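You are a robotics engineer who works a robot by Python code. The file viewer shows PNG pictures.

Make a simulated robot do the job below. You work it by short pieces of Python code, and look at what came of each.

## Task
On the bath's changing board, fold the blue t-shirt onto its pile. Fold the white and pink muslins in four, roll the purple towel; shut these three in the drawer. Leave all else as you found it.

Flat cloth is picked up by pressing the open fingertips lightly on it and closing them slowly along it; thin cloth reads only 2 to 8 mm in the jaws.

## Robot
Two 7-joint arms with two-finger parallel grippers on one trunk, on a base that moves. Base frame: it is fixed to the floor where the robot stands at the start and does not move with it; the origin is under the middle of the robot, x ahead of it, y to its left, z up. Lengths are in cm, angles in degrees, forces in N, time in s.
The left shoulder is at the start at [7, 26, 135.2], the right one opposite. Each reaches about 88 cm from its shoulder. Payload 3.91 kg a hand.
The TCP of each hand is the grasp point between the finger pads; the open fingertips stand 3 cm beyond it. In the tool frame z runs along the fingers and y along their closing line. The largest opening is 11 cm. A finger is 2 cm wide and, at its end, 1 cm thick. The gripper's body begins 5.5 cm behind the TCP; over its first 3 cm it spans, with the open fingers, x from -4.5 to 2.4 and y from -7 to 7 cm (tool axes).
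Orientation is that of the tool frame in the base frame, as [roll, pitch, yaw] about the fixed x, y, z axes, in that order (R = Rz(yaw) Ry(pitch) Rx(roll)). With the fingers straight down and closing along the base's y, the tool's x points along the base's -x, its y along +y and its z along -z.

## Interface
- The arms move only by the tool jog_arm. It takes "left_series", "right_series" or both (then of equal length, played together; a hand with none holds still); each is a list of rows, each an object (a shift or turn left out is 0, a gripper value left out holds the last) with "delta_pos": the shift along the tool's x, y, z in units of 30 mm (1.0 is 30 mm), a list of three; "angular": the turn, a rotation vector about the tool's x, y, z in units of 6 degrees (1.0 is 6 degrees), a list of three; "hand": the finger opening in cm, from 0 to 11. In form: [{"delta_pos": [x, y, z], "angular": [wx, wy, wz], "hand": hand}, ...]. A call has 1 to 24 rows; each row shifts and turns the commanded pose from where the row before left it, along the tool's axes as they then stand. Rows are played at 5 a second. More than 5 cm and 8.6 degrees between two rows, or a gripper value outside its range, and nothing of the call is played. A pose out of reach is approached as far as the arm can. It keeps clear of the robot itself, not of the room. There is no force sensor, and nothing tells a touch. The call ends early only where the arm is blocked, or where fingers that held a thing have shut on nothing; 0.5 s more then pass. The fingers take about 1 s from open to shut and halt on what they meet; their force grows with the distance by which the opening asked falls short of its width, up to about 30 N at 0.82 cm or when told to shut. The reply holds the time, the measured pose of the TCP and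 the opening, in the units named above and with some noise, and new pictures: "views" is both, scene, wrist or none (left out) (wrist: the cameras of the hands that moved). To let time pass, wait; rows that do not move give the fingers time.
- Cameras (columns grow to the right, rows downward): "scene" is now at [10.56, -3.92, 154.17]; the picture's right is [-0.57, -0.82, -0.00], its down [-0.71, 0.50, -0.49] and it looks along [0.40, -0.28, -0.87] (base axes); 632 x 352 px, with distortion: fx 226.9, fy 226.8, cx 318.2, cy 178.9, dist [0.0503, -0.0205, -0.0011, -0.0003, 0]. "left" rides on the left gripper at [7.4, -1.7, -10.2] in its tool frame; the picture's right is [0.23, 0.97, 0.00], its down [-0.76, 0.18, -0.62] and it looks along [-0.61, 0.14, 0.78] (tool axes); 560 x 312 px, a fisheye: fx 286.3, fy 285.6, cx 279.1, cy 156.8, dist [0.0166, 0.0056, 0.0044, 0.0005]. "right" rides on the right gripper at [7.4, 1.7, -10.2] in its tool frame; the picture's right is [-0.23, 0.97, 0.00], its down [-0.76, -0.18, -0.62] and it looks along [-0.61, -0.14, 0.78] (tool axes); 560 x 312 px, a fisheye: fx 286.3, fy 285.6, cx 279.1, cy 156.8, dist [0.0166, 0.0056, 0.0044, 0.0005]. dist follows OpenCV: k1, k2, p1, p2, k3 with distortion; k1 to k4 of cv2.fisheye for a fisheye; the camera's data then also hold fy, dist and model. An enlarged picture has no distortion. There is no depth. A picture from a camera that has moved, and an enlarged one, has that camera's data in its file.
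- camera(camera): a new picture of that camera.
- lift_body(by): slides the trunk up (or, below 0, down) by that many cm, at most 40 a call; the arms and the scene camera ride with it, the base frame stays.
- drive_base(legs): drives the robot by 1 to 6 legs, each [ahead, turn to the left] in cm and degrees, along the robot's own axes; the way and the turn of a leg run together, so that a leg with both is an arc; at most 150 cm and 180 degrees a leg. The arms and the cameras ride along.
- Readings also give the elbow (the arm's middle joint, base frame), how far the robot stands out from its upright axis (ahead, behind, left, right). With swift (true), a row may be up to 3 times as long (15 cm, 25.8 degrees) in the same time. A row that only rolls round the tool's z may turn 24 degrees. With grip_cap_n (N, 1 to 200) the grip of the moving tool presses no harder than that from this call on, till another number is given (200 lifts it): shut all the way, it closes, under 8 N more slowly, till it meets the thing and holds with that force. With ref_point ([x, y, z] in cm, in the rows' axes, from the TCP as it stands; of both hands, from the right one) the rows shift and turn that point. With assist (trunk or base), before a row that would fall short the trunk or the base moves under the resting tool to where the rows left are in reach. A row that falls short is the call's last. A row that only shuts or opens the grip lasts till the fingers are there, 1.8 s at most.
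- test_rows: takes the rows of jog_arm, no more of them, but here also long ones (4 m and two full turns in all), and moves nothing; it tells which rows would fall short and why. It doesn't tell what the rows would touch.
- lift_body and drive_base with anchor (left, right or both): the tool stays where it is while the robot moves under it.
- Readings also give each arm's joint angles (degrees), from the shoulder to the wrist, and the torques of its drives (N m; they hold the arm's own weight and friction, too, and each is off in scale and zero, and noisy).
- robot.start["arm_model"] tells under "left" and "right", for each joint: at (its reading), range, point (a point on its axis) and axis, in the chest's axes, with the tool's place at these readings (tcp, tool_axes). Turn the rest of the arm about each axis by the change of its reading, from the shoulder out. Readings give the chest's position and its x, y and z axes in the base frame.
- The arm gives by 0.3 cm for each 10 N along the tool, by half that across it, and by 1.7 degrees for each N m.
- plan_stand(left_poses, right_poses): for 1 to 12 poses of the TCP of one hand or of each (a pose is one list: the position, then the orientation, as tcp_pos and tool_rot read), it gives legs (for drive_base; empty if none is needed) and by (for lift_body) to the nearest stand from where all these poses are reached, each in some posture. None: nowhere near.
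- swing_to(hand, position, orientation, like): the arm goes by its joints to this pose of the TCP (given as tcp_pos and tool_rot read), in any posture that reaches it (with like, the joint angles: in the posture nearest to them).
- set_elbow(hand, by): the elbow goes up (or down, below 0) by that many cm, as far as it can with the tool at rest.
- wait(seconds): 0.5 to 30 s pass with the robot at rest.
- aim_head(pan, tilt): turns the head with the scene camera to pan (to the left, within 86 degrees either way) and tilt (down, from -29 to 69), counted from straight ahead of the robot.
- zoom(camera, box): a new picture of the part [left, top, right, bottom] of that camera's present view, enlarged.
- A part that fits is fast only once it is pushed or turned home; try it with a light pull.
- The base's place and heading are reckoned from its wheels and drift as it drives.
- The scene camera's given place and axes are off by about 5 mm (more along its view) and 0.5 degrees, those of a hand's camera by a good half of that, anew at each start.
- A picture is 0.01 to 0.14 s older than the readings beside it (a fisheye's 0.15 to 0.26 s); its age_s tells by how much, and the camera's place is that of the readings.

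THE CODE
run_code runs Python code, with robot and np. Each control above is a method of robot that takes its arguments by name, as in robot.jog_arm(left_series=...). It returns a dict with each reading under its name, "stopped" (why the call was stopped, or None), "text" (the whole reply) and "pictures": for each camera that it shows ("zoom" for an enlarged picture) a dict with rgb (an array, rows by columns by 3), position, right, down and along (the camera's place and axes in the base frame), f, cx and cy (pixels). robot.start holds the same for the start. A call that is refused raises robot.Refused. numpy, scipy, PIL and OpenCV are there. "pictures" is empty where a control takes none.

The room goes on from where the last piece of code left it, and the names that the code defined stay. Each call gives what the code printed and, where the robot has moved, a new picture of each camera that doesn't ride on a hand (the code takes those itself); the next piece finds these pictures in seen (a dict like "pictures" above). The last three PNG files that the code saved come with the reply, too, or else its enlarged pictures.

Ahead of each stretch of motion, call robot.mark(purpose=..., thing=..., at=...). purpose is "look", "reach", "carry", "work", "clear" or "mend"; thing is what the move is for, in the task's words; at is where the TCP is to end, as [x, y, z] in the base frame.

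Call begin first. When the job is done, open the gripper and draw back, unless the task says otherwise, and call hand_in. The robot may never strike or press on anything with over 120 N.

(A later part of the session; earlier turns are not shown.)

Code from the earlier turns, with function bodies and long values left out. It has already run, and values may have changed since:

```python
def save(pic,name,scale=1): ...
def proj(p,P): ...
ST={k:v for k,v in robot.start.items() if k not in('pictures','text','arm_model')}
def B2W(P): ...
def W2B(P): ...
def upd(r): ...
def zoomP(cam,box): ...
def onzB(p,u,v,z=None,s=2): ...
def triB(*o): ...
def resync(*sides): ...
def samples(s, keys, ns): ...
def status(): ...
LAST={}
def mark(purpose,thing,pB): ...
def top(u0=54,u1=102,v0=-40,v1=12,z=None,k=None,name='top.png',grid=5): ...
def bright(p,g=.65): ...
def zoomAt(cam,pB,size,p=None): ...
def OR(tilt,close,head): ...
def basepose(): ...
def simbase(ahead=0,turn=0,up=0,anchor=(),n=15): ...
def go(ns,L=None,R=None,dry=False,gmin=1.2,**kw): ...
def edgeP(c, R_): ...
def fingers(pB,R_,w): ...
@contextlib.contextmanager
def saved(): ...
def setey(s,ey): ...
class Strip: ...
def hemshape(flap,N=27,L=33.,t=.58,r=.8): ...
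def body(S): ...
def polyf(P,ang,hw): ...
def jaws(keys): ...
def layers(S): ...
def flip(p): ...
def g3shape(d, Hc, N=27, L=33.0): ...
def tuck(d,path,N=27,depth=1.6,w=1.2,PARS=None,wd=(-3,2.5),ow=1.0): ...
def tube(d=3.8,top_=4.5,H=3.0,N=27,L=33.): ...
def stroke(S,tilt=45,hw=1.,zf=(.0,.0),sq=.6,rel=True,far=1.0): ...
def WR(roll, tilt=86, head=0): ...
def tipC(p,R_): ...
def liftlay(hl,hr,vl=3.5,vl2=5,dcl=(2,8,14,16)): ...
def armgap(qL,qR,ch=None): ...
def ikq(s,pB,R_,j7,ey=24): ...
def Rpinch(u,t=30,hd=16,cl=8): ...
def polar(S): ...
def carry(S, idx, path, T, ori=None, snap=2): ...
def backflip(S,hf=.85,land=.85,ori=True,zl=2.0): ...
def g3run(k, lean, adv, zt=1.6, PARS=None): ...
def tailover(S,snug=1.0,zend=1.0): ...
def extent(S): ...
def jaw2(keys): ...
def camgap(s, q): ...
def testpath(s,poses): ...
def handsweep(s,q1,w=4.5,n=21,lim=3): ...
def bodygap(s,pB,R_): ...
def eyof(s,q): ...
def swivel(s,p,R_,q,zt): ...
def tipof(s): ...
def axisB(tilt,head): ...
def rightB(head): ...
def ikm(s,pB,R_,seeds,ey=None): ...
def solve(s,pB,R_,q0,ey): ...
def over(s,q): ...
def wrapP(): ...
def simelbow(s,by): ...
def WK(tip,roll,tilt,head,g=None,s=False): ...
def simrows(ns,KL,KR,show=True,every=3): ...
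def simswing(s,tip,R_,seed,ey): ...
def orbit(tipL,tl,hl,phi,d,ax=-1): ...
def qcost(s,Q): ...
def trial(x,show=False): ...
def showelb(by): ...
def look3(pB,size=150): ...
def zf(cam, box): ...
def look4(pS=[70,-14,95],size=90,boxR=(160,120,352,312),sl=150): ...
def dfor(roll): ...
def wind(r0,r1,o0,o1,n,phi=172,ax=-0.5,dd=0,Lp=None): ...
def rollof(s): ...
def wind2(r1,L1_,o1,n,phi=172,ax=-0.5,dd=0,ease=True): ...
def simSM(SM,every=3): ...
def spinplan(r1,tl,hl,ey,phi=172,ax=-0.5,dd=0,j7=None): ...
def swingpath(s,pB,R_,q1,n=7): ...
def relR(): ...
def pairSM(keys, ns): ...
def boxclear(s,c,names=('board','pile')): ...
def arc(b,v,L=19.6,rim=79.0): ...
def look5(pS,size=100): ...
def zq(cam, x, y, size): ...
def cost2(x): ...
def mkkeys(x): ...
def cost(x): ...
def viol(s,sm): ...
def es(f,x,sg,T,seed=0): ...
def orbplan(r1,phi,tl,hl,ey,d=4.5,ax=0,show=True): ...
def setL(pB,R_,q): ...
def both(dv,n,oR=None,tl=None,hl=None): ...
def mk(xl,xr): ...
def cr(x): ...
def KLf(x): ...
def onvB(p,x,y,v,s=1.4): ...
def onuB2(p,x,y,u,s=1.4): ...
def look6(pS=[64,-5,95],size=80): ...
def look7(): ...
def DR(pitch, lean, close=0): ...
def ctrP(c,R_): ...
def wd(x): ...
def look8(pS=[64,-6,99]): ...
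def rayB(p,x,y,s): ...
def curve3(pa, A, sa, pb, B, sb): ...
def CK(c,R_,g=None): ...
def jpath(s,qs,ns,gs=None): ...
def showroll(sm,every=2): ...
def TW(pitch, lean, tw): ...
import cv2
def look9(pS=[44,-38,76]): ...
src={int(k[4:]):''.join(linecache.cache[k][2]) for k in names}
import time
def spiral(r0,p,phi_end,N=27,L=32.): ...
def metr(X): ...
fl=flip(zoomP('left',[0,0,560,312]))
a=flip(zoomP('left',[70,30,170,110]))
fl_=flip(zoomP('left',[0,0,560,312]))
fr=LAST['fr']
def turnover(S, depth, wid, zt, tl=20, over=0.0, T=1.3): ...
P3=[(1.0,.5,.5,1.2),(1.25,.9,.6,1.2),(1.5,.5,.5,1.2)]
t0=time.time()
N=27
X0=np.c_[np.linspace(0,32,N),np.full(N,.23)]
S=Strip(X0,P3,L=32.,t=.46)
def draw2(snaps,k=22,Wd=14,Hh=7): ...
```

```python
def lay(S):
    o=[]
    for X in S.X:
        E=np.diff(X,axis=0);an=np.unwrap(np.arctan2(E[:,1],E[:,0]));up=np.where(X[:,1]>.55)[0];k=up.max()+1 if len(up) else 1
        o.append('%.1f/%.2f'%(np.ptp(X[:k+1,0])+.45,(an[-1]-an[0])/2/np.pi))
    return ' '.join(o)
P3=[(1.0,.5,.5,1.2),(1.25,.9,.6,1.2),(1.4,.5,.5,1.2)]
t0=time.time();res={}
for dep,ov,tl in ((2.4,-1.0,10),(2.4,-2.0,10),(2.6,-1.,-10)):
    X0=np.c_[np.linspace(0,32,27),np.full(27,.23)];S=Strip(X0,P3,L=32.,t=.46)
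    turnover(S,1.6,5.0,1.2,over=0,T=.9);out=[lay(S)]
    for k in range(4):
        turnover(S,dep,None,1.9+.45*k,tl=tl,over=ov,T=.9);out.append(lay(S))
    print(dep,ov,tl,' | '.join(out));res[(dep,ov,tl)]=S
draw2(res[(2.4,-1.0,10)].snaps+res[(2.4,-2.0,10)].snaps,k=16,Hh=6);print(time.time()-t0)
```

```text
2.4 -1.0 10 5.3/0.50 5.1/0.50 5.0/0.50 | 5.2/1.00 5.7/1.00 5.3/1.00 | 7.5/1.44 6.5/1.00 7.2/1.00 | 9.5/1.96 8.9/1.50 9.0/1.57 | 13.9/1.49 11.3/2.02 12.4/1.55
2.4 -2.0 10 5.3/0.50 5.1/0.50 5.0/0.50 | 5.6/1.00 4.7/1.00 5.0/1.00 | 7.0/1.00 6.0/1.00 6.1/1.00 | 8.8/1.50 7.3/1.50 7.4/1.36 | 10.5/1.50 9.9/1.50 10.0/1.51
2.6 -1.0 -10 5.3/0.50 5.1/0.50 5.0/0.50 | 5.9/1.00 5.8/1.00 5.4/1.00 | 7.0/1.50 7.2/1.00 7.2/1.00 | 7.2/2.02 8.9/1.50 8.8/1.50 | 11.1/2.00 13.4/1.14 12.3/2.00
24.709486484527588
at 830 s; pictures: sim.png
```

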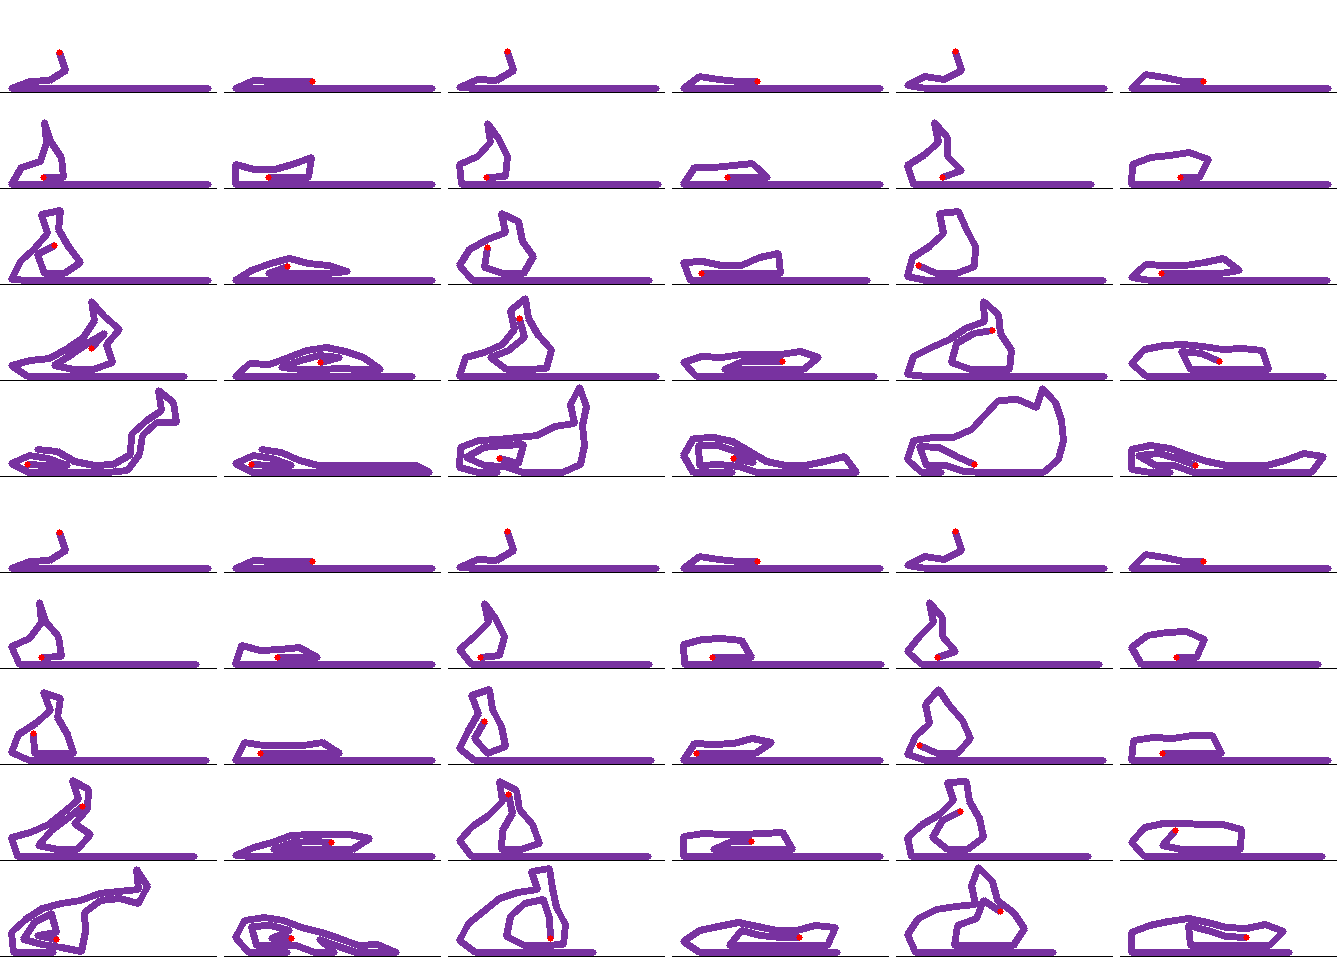

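```python
def poly(P,N=27,L=32.):
    P=np.array(P,float);s=np.r_[0,np.cumsum(np.linalg.norm(np.diff(P,axis=0),axis=1))];t=np.linspace(0,L,N)
    return np.c_[np.interp(t,s,P[:,0]),np.interp(t,s,P[:,1])]
def stateU(w,N=27):
    # tail toward +x (far); fold 2 at x=0; flap points toward -x
    return poly([(.7,.75),(w-.7,.9),(w,.55),(w-.6,.23),(.3,.23),(-.25,.8),(.3,1.4),(w,1.5),(w+2,.25),(w+40,.25)],N)
def J2(keys):
    # keys: (x centre, z tip, opening, lean)
    K=np.array(keys,float);n=len(K)-1
    def f(u):
        i=min(int(u*n),n-1);a=u*n-i;x,z,w,an=K[i]*(1-a)+K[i+1]*a;an=np.radians(an);ay=np.array([np.cos(an),np.sin(an)]);c=np.array([x,z])
        return [(c-(w/2+.5)*ay,an,.5),(c+(w/2+.5)*ay,an,.5)]
    return f
def Qop(S,w,wc,Hl,lean=15,fz=.55):
    x0=w/2+.1;W=w+1.8
    S.run(.3,J2([(x0,4,W,0),(x0,fz,W,0)]),snap=0);S.run(.7,J2([(x0,fz,W,0),(x0,fz,wc,0)]))
    S.run(1.2,J2([(x0,fz,wc,0),(x0,Hl*.5,wc,20),(x0+3,Hl+1.5,wc,40)]),snap=0);S.run(.4,J2([(x0+3,Hl+1.5,wc,40)]*2),snap=0)
    S.run(1.3,J2([(x0+3,Hl+1.5,wc,40),(x0+6,Hl-3,wc,36),(x0+6+(Hl-4)*.55,(Hl-4)*.45+1.4,wc,28),(x0+2+Hl,1.3,wc,lean)]))
    xe=x0+2+Hl;S.run(.5,J2([(xe,1.3,wc,lean),(xe-1,2.2,7,lean)]),snap=0);S.run(.3,J2([(xe-1,2.2,7,lean),(xe-2,9,7,lean)]),snap=0);S.run(.5)
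def draw3(snaps,k=18,Wd=13,Hh=8,name='sim.png'):
    nb=len(snaps[0][0]);im=np.full((nb*Hh*k,len(snaps)*Wd*k,3),255,np.uint8)
    for j,(XX,_) in enumerate(snaps):
        for b,X in enumerate(XX):
            t=np.full((Hh*k,Wd*k,3),255,np.uint8);c=X[:9,0].mean();z0=max(0,X[:9,1].mean()-4.5);P=np.c_[(X[:,0]-c+Wd/2)*k,Hh*k-4-(X[:,1]-z0)*k].astype(np.int32)
            cv2.polylines(t,[P],False,(120,50,160),int(.33*k));cv2.circle(t,tuple(int(x) for x in P[0]),3,(255,0,0),-1);t[-1]=0;t[:,-1]=0;im[b*Hh*k:(b+1)*Hh*k,j*Wd*k:(j+1)*Wd*k]=t
    save(im,name,1)
t0=time.time();sn=[]
P4=[(1.0,.5,.5,1.2),(1.25,.9,.6,1.2),(1.4,.5,.5,1.2)]
for w,wc in ((4.6,1.5),(4.6,2.4)):
    S=Strip(stateU(w),P4,L=32.,t=.46);S.run(.5);Qop(S,w,wc,18);print(w,wc,lay(S));sn+=S.snaps
draw3(sn,k=14);print(time.time()-t0)
```

```text
4.6 1.5 5.2/-1.55 5.3/-1.57 5.9/-1.54
4.6 2.4 6.4/-1.00 6.4/-1.00 7.4/-1.00
18.296223640441895
at 830 s; pictures: sim.png
```

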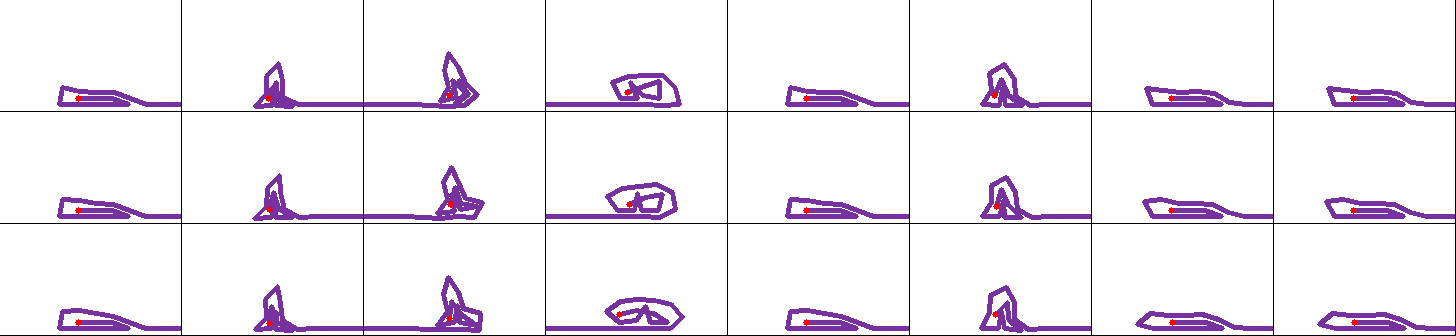

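```python
mark('mend','purple towel',ctrP([43.0,-39.0,73.3],DR(0,-4,0)))
KB=[CK([43.0,-38.6,73.3],DR(0,-6,0),5.6),CK([43.0,-39.0,73.3],DR(0,-3,0),3.0)]
print([round(boxclear('right',c,['dright','dfloor']),1) for c in samples('right',KB,[2,3])])
go([2,3],R=KB,quiet=True)
if ST['right_width']<3.1:
    go([3],R=[(None,None,1.3)],quiet=True)
look9([44,-39,72])
```

```text
[np.float64(0.2), np.float64(0.6), np.float64(0.9), np.float64(0.8), np.float64(0.8)]
L [ 40.69 -13.53  88.22] err [ 0.04 -0.03 -0.01] 0.3 w 0.6 q [-35, 4, -12, 115, -36, -43, -13] elb [  4.   2. 110.] {}
R [ 42.96 -39.1   71.67] err [-0.04 -0.01 -0.03] 0.1 w 2.76 q [-14, 20, -41, 87, -8, -66, 62] elb [ 27. -60. 107.] {'dright': (1.9, 14)}
  t 831.5 chest [ 20.4  -23.46 142.82]
L [ 40.68 -13.54  88.22] err [ 0.03 -0.03 -0.01] 0.3 w 0.6 q [-35, 4, -12, 115, -36, -43, -13] elb [  4.   2. 110.] {}
R [ 42.95 -39.07  71.74] err [-0.05  0.02  0.04] 0.1 w 1.66 q [-14, 20, -41, 87, -8, -66, 62] elb [ 27. -60. 107.] {'dright': (2.0, 14)}
  t 832.4 chest [ 20.39 -23.45 142.82]
at 833 s; pictures: scene, tw.png, r.png
```

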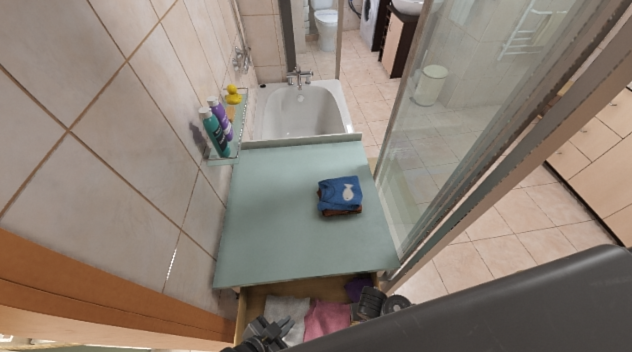

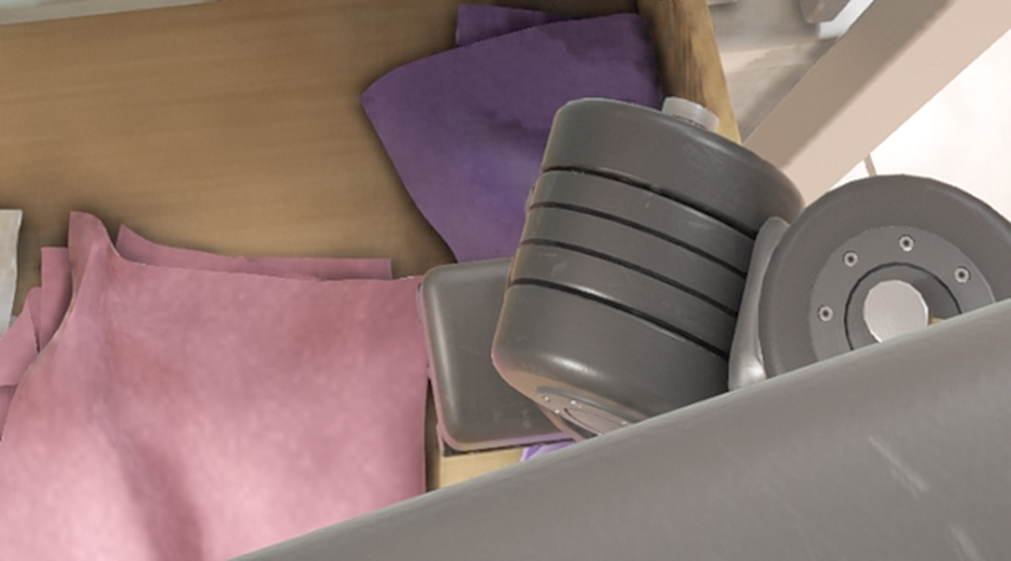

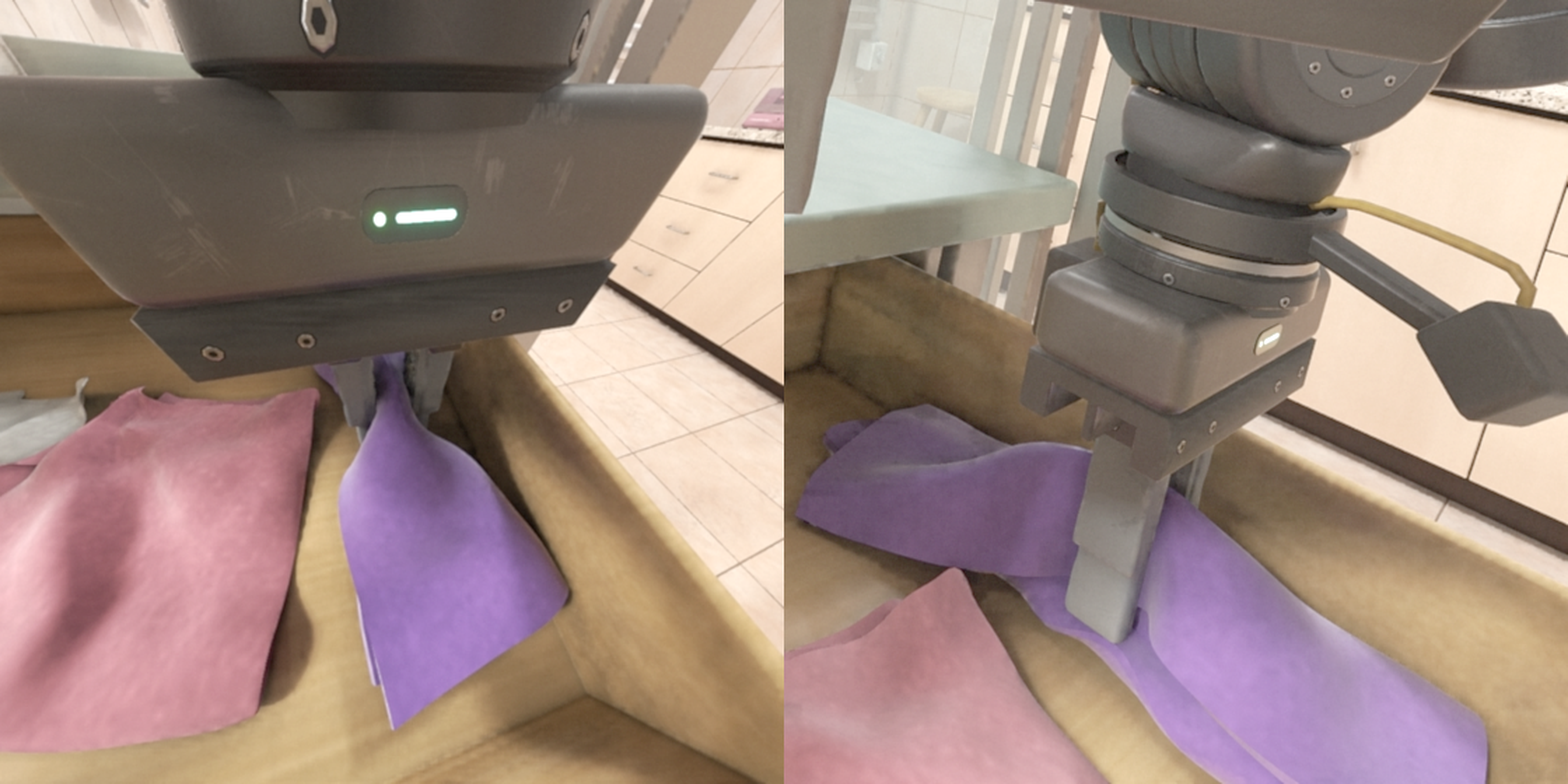

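```python
R1=DR(-8,6,0);R2=TW(-14,24,18);R3=WR(8,38,52);R4=WR(12,30,62)
def yaw_of(R_): return round(float(np.degrees(np.arctan2(*(-W2B(R_[:,0]))[[1,0]]))))
for R_ in (R1,R2,R3,R4,WR(25,28,60),WR(45,28,45),WR(60,30,30)): print(yaw_of(R_),W2B(R_[:,0]).round(2),W2B(R_[:,1]).round(2),W2B(R_[:,2]).round(2))
KR=[CK([43,-37.8,80],R1,1.3),CK([45,-33,90.5],R2),CK([55,-23,94],R3),CK([66,-14,92],WR(25,30,58)),CK([68.5,-12,87],WR(42,27,46))]
ns=[5,6,7,6,5]
with saved(): simrows(ns,None,KR,every=3)
```

```text
0 [-0.99  0.   -0.14] [-0.01  0.99  0.1 ] [ 0.14  0.1  -0.98]
18 [-0.89 -0.28 -0.35] [-0.39  0.87  0.3 ] [ 0.22  0.41 -0.89]
62 [-0.37 -0.7  -0.61] [-0.85  0.52 -0.09] [ 0.38  0.49 -0.79]
76 [-0.21 -0.85 -0.49] [-0.95  0.3  -0.1 ] [ 0.23  0.44 -0.87]
88 [-0.03 -0.9  -0.43] [-0.97  0.13 -0.2 ] [ 0.23  0.41 -0.88]
94 [ 0.06 -0.94 -0.33] [-0.94  0.06 -0.33] [ 0.33  0.33 -0.88]
93 [ 0.06 -0.97 -0.25] [-0.9   0.06 -0.43] [ 0.43  0.25 -0.87]
   2 L R[-16, 23, -43, 97, -5, -65, 62] m19 el[26, -62, 108] d30.4 ax26.4 gap8.0 arm18.7
   5 L R[-19, 28, -45, 108, -2, -63, 62] m22 el[26, -65, 110] d26.6 ax22.1 gap8.0 arm18.1
   8 L R[-19, 32, -42, 119, -15, -60, 65] m24 el[26, -67, 111] d21.7 ax16.4 gap8.0 arm16.3
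  11 L R[-15, 32, -44, 123, -16, -59, 55] m24 el[28, -67, 110] d18.2 ax12.6 gap8.0 arm14.5
  14 L R[-11, 27, -48, 122, -4, -60, 27] m21 el[30, -63, 108] d16.8 ax10.9 gap8.0 arm12.7
  17 L R[0, 23, -51, 116, -8, -60, 16] m19 el[36, -60, 107] d18.3 ax10.2 gap8.0 arm12.7
  20 L R[12, 15, -47, 102, -33, -60, 22] m14 el[43, -53, 107] d22.5 ax10.9 gap8.0 arm13.3
  23 L R[22, 8, -47, 87, -41, -58, 19] m10 el[48, -48, 109] d27.0 ax12.3 gap8.0 arm15.8
  26 L R[27, 6, -56, 76, -31, -55, 11] m10 el[50, -46, 110] d29.4 ax15.1 gap8.0 arm16.7
  28 L R[28, 4, -60, 71, -26, -54, 9] m9 el[51, -45, 110] d30.5 ax16.6 gap8.0 arm17.1
   {'left': (0.0, {}), 'right': (0.01, {'post': (2.0, 5), 'dright': (2.7, 14)})} steps [(0.0, 0.0), (2.8, 6.8)]
at 833 s; pictures: none, as the robot has not moved
```

```python
KR1=[CK([43,-37.8,80],R1,1.3),CK([45,-33,90.5],R2)]
KR2=[CK([54,-23,94],R3),CK([63,-14,92],WR(25,30,58)),CK([66,-12,88],WR(42,27,46))]
with saved():
    simrows([5,6],None,KR1,every=6)
    simbase(-12,0,0,anchor=('right',))
    simrows([7,6,4],None,KR2,every=3)
```

```text
5 L R[-19, 28, -45, 108, -1, -63, 61] m22 el[26, -65, 110] d26.6 ax22.1 gap8.0 arm18.0
  10 L R[-15, 34, -45, 123, -17, -58, 62] m26 el[29, -68, 111] d19.2 ax13.5 gap8.0 arm15.2
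   {'left': (0.0, {}), 'right': (0.0, {'dright': (2.7, 14)})} steps [(0.0, 0.0), (2.4, 5.7)]
base [  8.4 -25.8   9.9 142.8] ikerr 0.0 {'right': [5, 29, -41, 111, -48, -54, 87]} {}
   2 L R[9, 27, -47, 110, -35, -55, 65] m22 el[30, -64, 109] d24.6 ax16.1 gap8.0 arm18.9
   5 L R[17, 24, -54, 104, -26, -53, 44] m20 el[34, -61, 109] d27.1 ax14.2 gap8.0 arm18.4
   8 L R[28, 17, -55, 91, -37, -50, 40] m17 el[40, -55, 111] d30.6 ax14.0 gap8.0 arm20.0
  11 L R[38, 8, -59, 71, -42, -43, 31] m13 el[44, -49, 114] d35.0 ax14.7 gap8.0 arm23.0
  14 L R[43, 1, -64, 54, -36, -39, 22] m9 el[46, -43, 116] d38.3 ax17.2 gap8.0 arm25.1
  16 L R[45, -4, -67, 43, -32, -36, 17] m6 el[46, -40, 117] d39.9 ax18.9 gap8.0 arm25.6
   {'left': (0.0, {}), 'right': (0.0, {})} steps [(0.0, 0.0), (2.4, 7.4)]
at 833 s; pictures: none, as the robot has not moved
```

```python
mark('mend','purple towel',[63.5,-12,83])
go([5,6],R=KR1,quiet=True)
r=upd(robot.drive_base(legs=[[-12,0]],anchor='right'));print(r['stopped'],basepose());resync('left');status()
look5([48,-30,84],130)
```

```text
L [ 40.71 -13.55  88.22] err [ 0.05 -0.04 -0.01] 0.3 w 0.6 q [-35, 4, -12, 115, -36, -43, -13] elb [  4.   2. 110.] {}
R [ 45.38 -32.32  89.08] err [ 0.03  0.03 -0.  ] 0.1 w 1.43 q [-14, 34, -47, 123, -17, -58, 63] elb [ 29. -68. 111.] {}
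  t 835.2 chest [ 20.44 -23.48 142.83]
None (np.float64(8.572282639780237), np.float64(-25.24062143339031), np.float64(9.799999999999999))
L [ 28.89 -15.64  88.21] err [0. 0. 0.] 0.0 w 0.6 q [-35, 4, -12, 115, -36, -43, -13] elb [ -8.   0. 110.] {}
R [ 45.34 -32.41  89.01] err [-0.01 -0.06 -0.07] 0.3 w 1.43 q [5, 30, -42, 111, -47, -53, 88] elb [ 28. -66. 109.] {}
  t 838.6 chest [  8.61 -25.51 142.83]
at 839 s; pictures: scene, tw.png, full2.png
```

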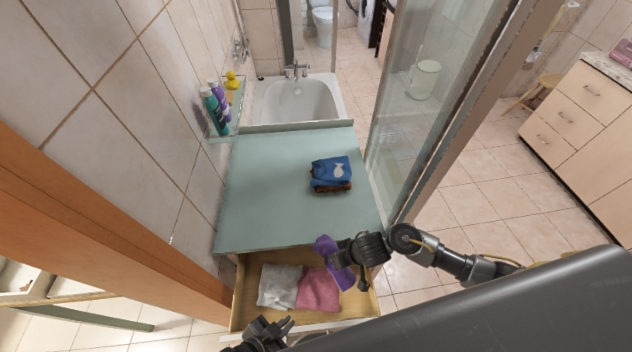

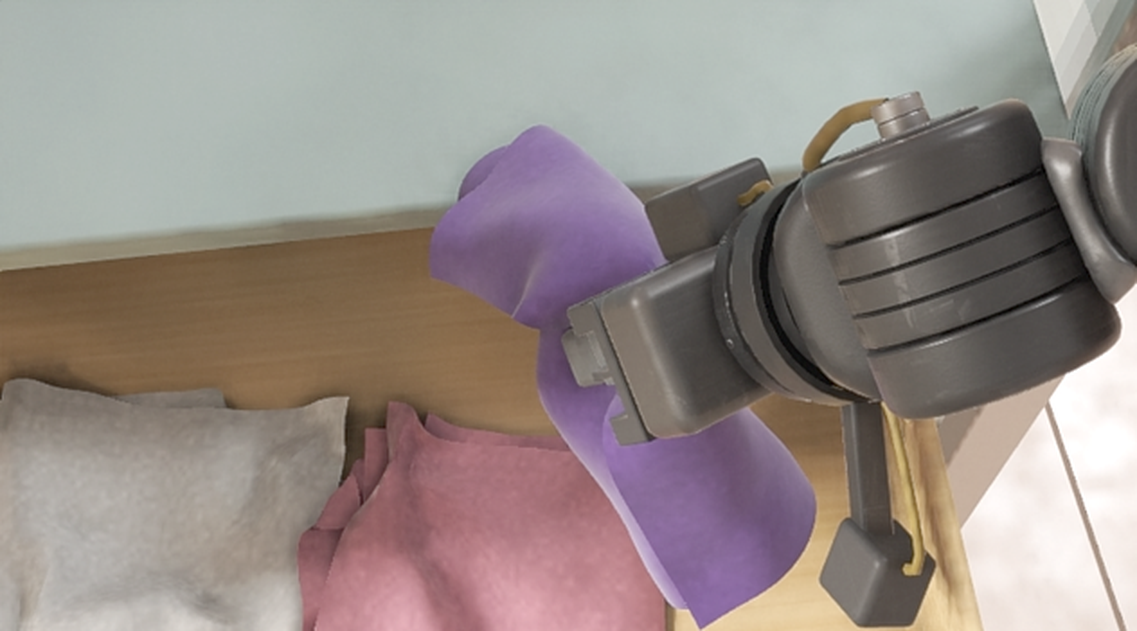

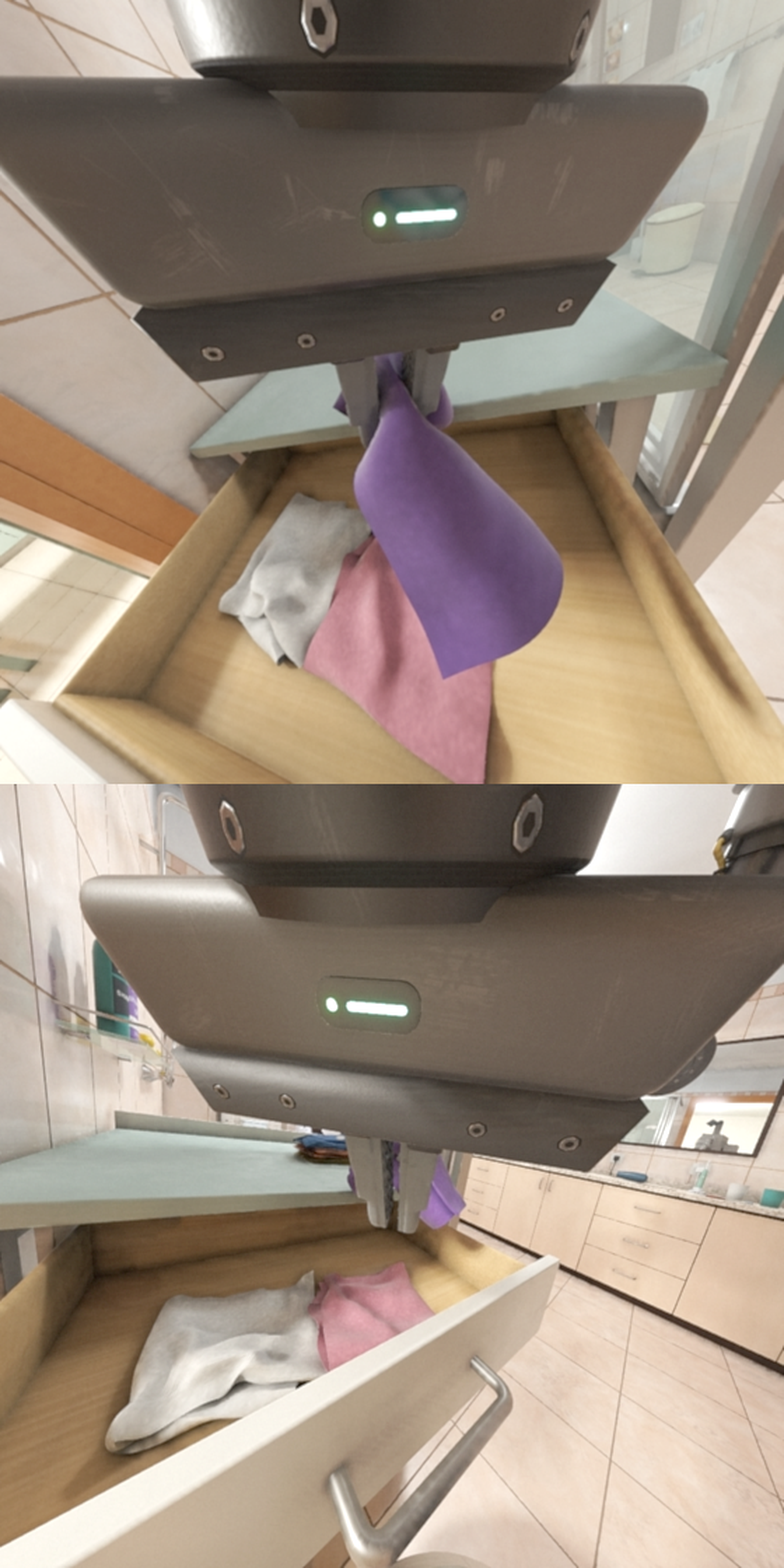

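```python
KR2=[CK([54,-24,94.5],R3),CK([62,-16.5,94],WR(25,30,58)),CK([64,-14.5,92],WR(42,26,46))]
KR3=[CK([64,-11.5,89.5],WR(50,22,40)),CK([64,-12.2,87],WR(58,18,32))]
with saved():
    simrows([7,5,3],None,KR2,every=3);simrows([4,4],None,KR3,every=4)
go([7,5,3],R=KR2,quiet=True)
look5([64,-14,86],110)
```

```text
2 L R[9, 29, -47, 111, -35, -55, 66] m22 el[30, -65, 109] d24.6 ax16.1 gap8.0 arm19.3
   5 L R[17, 26, -53, 106, -27, -53, 45] m20 el[34, -62, 110] d27.1 ax14.3 gap8.0 arm19.0
   8 L R[29, 18, -55, 93, -41, -49, 42] m18 el[40, -56, 111] d30.7 ax14.1 gap8.0 arm20.7
  11 L R[39, 10, -58, 76, -47, -45, 33] m15 el[45, -50, 114] d34.8 ax14.5 gap8.0 arm23.5
  14 L R[43, 4, -64, 64, -42, -46, 26] m11 el[46, -46, 116] d37.0 ax16.4 gap8.0 arm24.3
   {'left': (0.0, {}), 'right': (0.0, {'post': (2.8, 5)})} steps [(0.0, 0.0), (2.4, 7.3)]
   3 L R[46, -4, -67, 49, -39, -45, 22] m6 el[46, -40, 117] d37.4 ax17.0 gap8.0 arm23.9
   7 L R[47, -8, -68, 38, -38, -43, 18] m3 el[46, -37, 118] d37.5 ax19.4 gap8.0 arm23.9
   {'left': (0.0, {}), 'right': (0.0, {})} steps [(0.0, 0.0), (1.2, 1.5)]
L [ 28.86 -15.63  88.22] err [-0.03  0.01  0.01] 0.0 w 0.6 q [-35, 4, -12, 115, -36, -43, -13] elb [ -8.   0. 110.] {}
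R [ 64.53 -14.11  90.5 ] err [ 0.04 -0.11 -0.06] 0.5 w 1.4 q [43, 4, -63, 64, -42, -47, 26] elb [ 46. -46. 116.] {}
  t 842.7 chest [  8.54 -25.49 142.84]
at 844 s; pictures: scene, tw.png, full2.png
```

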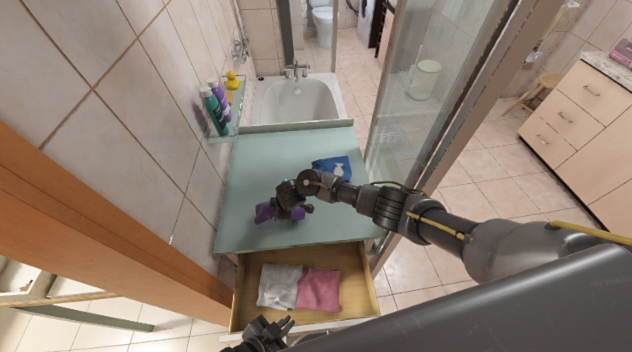

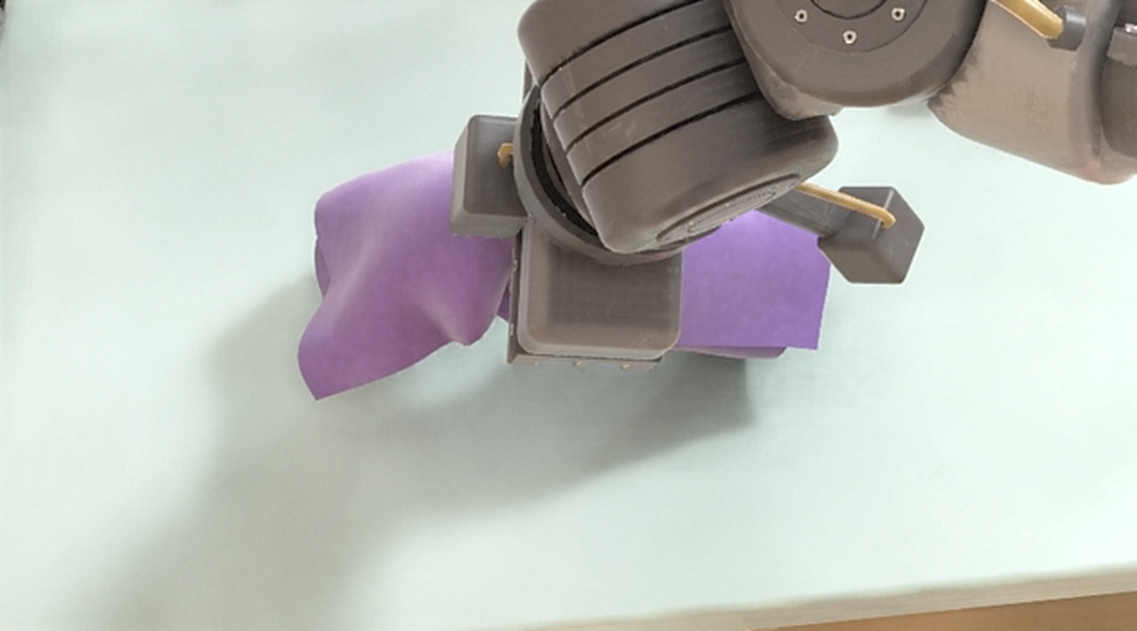

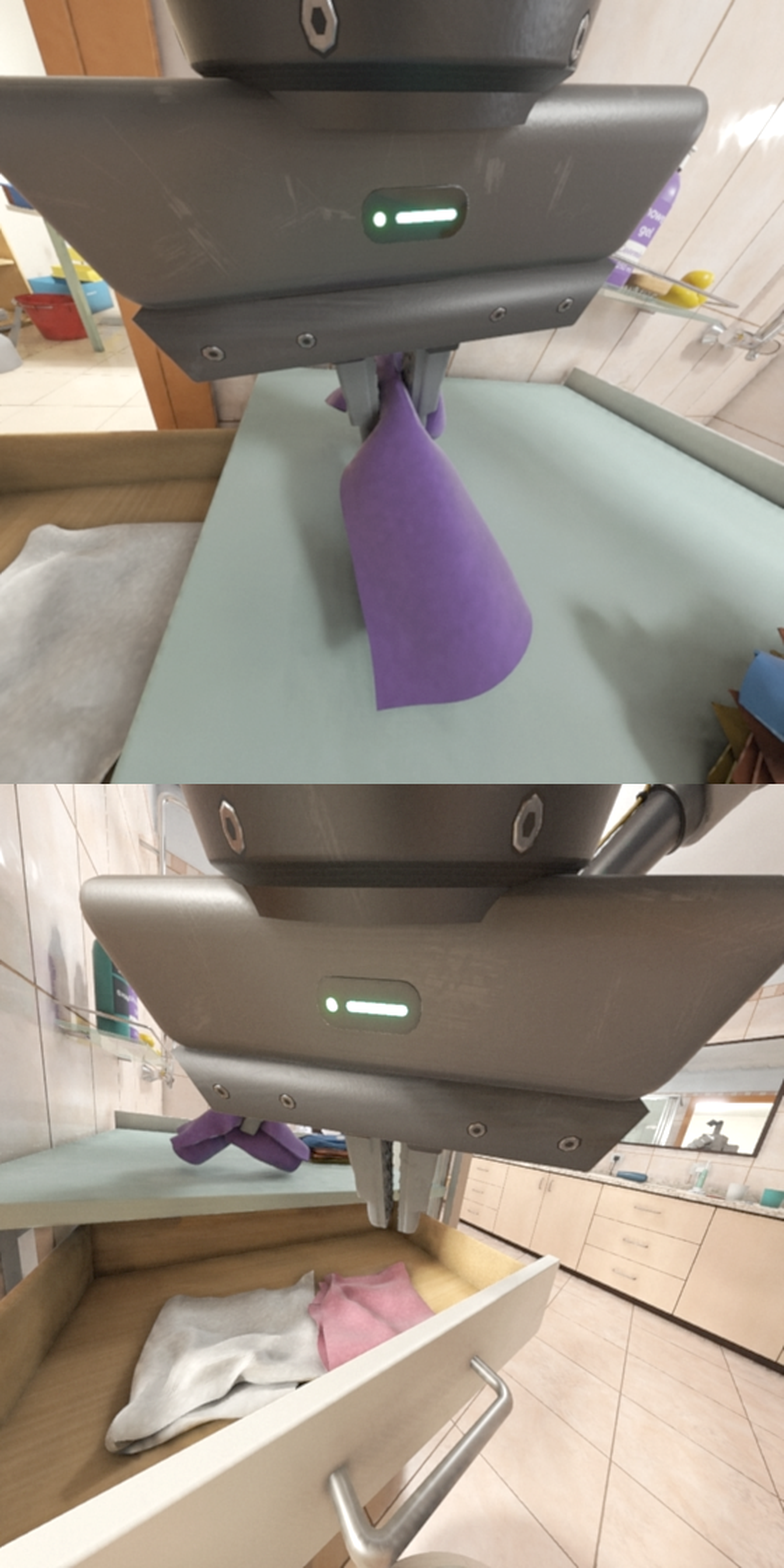

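```python
KR3=[CK([63.8,-12.4,89.3],WR(48,24,42),1.3),CK([63.6,-12.8,86.2],WR(54,22,36)),CK([63.4,-12.8,86.0],WR(54,22,36),2.5),CK([62.2,-13,87.2],WR(54,23,36),7.5)]
KR4=[CK([60.5,-17,91.5],WR(40,28,30),7.5)]
with saved(): simrows([3,4,2,4,4],None,KR3+KR4,every=4)
print([round(boxclear('right',c,['board']),1) for c in samples('right',KR3+KR4,[3,4,2,4,4])])
go([3,4,2,4,4],R=KR3+KR4,quiet=True)
top(52,80,-30,6,z=81)
a=flip(zoomP('right',[0,0,560,312]));LAST['fr']=a;b=zoomAt('left',[63,-12,81],150);LAST['zl']=b
save(np.hstack([bright(a,.75),bright(b,.6)]),'r.png',1.4)
```

```text
3 L R[44, -2, -68, 50, -36, -44, 20] m7 el[46, -41, 117] d37.2 ax18.1 gap8.0 arm23.6
   7 L R[44, -4, -70, 44, -33, -42, 17] m5 el[45, -40, 116] d37.3 ax20.0 gap8.0 arm22.7
  11 L R[43, -2, -70, 50, -34, -45, 19] m7 el[45, -41, 116] d36.3 ax19.1 gap8.0 arm21.9
  15 L R[36, 7, -64, 73, -34, -58, 33] m12 el[43, -48, 113] d34.2 ax17.1 gap8.0 arm21.0
  16 L R[35, 8, -63, 77, -33, -61, 36] m12 el[43, -49, 113] d34.0 ax16.8 gap8.0 arm20.9
   {'left': (0.0, {}), 'right': (0.01, {})} steps [(0.0, 0.0), (1.9, 6.8)]
[np.float64(7.3), np.float64(6.3), np.float64(5.4), np.float64(4.4), np.float64(3.5), np.float64(2.7), np.float64(2.2), np.float64(2.2), np.float64(2.1), np.float64(1.9), np.float64(2.0), np.float64(2.3), np.float64(2.5), np.float64(3.3), np.float64(4.6), np.float64(6.0), np.float64(6.8)]
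L [ 28.85 -15.66  88.23] err [-0.05 -0.02  0.02] 0.1 w 0.6 q [-34, 4, -12, 115, -35, -43, -13] elb [ -8.   0. 110.] {}
R [ 61.11 -16.79  90.07] err [-0.04 -0.16 -0.02] 0.4 w 7.52 q [35, 8, -63, 77, -34, -61, 37] elb [ 43. -49. 113.] {}
  t 847.3 chest [  8.53 -25.55 142.91]
at 847 s; pictures: scene, top.png, r.png
```

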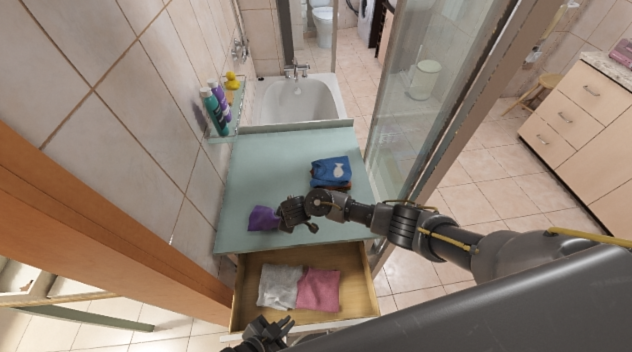

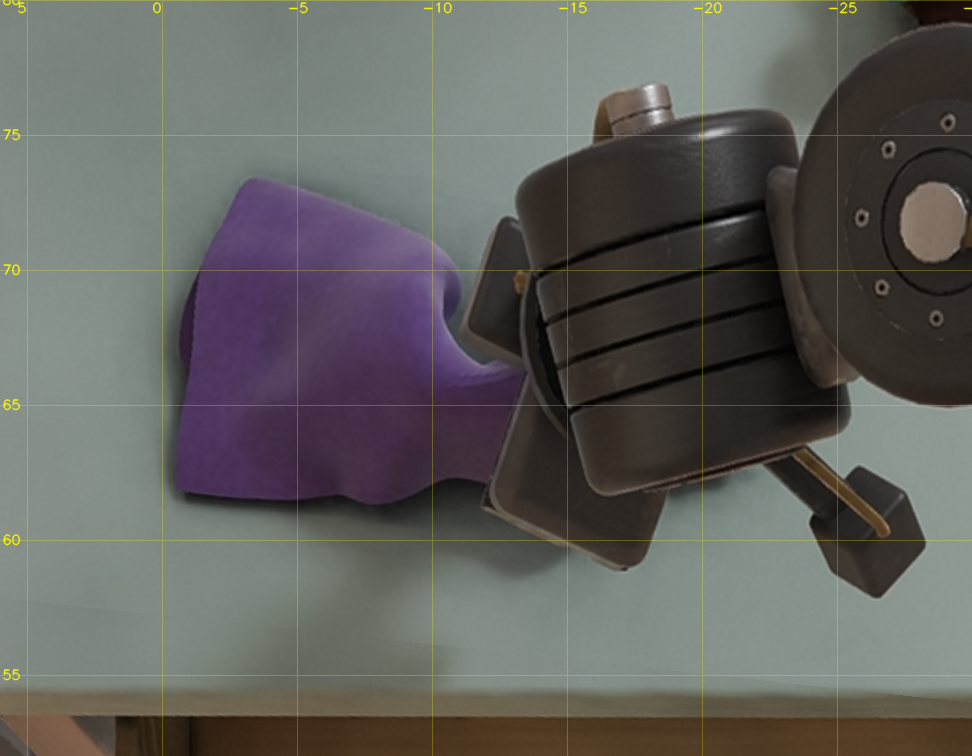

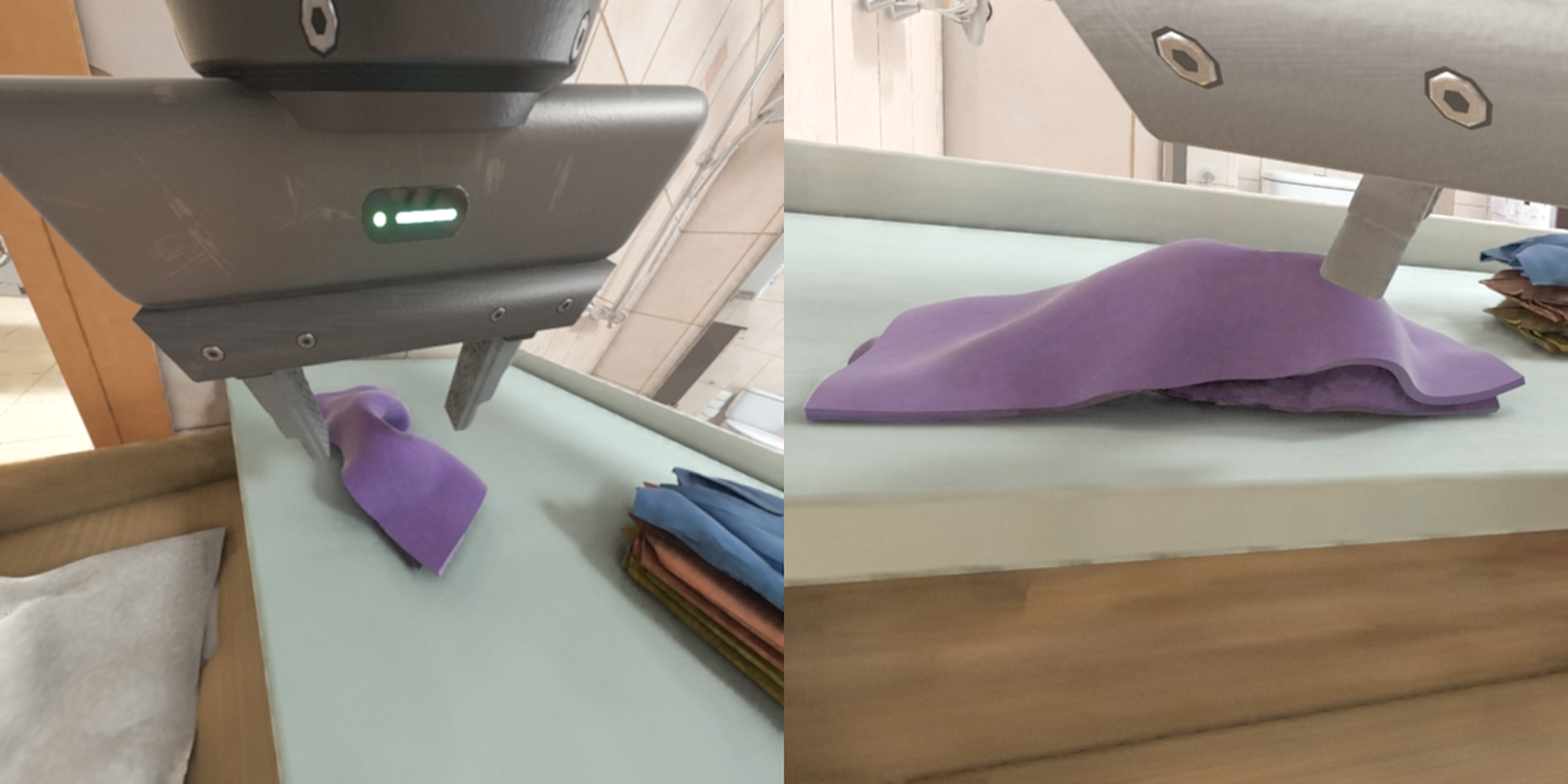

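```python
fr=LAST['fr'];zl=LAST['zl']
print('right corner top',triB((fr,441,574,1.4),(zl,1524-784,378,1.4)),'under',triB((fr,417,568,1.4),(zl,1498-784,408,1.4)))
print('right far corner',[onzB(fr,487,490,z_,1.4).round(1).tolist() for z_ in(81,81.5)])
print('left corner',onuB2(zl,806-784,410,61.8,1.4),onuB2(zl,806-784,410,61.3,1.4),'edge',[onuB2(zl,x-784,y,61.6,1.4).tolist() for x,y in[(1000,410),(1150,388),(1300,367),(1385,362),(1420,395),(1480,395)]])
print(src[334]);print(src[348])
```

```text
right corner top (array([ 63.  , -22.29,  81.7 ]), array([0.14, 0.14])) under (array([ 62.64, -21.1 ,  80.43]), array([0.07, 0.07]))
right far corner [[72.0, -19.8, 81.0], [71.4, -20.0, 81.5]]
left corner [61.8 -0.6 80.6] [61.3 -0.7 80.7] edge [[61.6, -4.9, 80.6], [61.6, -8.8, 81.4], [61.6, -13.3, 82.3], [61.6, -16.2, 82.6], [61.6, -17.6, 81.3], [61.6, -19.9, 81.3]]
at 847 s; pictures: none, as the robot has not moved
```

```python
w0=4.6
def pinchP(c,R_,zt):
    g=edgeP([c[0],c[1],80],R_);f=fingers(g,R_,w0);return g+[0,0,zt-min(f[0][2],f[1][2])]
RRp=OR(30,8,10);RLp=OR(30,0,0)
gR=pinchP((63.7,-22.5+w0/2),RRp,81.35);gL=pinchP((62.4,-0.5-w0/2+.35),RLp,80.38)
print(gR,fingers(gR,RRp,w0),gL,fingers(gL,RLp,w0))
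hR=gR+[-1.5,-.2,2.6];hL=gL+[-1.6,0,2.8]
KL=[WK([44,-9,88],0,36,-25,2.5),(hL+[-4,-1,1.5],RLp,w0),(hL,RLp,w0)]
KR=[CK([61,-19.5,90.5],WR(22,29,22),6),(hR+[0,0,1],RRp,w0),(hR,RRp,w0)]
with saved(): simrows([7,6,3],KL,KR,every=3)
```

```text
[ 63.   -20.36  84.44] [[63.37, -17.92, 81.43], [64.03, -22.48, 81.35]] [61.68 -2.45 83.43] [[62.4, -0.15, 80.38], [62.4, -4.75, 80.38]]
   2 L[-30, 3, -10, 116, -35, -49, -6] m8 el[-5, 0, 109] R[33, 9, -62, 78, -30, -62, 40] m13 el[42, -49, 112] d30.0 ax18.6 gap8.0 arm18.3
   5 L[-22, -1, -7, 115, -30, -58, -2] m5 el[0, -1, 107] R[31, 9, -60, 79, -24, -64, 46] m13 el[41, -50, 111] d25.5 ax18.6 gap8.0 arm14.7
   8 L[-13, -4, -11, 108, -8, -63, -9] m3 el[6, -3, 106] R[28, 9, -59, 79, -14, -67, 53] m12 el[39, -50, 110] d21.6 ax14.6 gap8.0 arm10.1
  11 L[-1, -4, -17, 95, 15, -64, -10] m3 el[14, -2, 105] R[26, 8, -60, 79, -2, -70, 62] m11 el[38, -49, 110] d19.0 ax7.9 gap3.9 arm5.7
  14 L[6, -6, -13, 83, 11, -60, -8] m2 el[19, -2, 106] R[26, 8, -61, 77, 0, -68, 63] m10 el[38, -49, 110] d18.4 ax4.5 gap4.4 arm5.1
  15 L[8, -6, -12, 81, 10, -59, -8] m2 el[20, -2, 106] R[26, 7, -61, 76, 0, -68, 63] m10 el[38, -49, 110] d18.4 ax4.0 gap4.5 arm5.2
   {'left': (0.0, {}), 'right': (0.01, {})} steps [(2.7, 5.7), (0.5, 7.8)]
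at 847 s; pictures: none, as the robot has not moved
```

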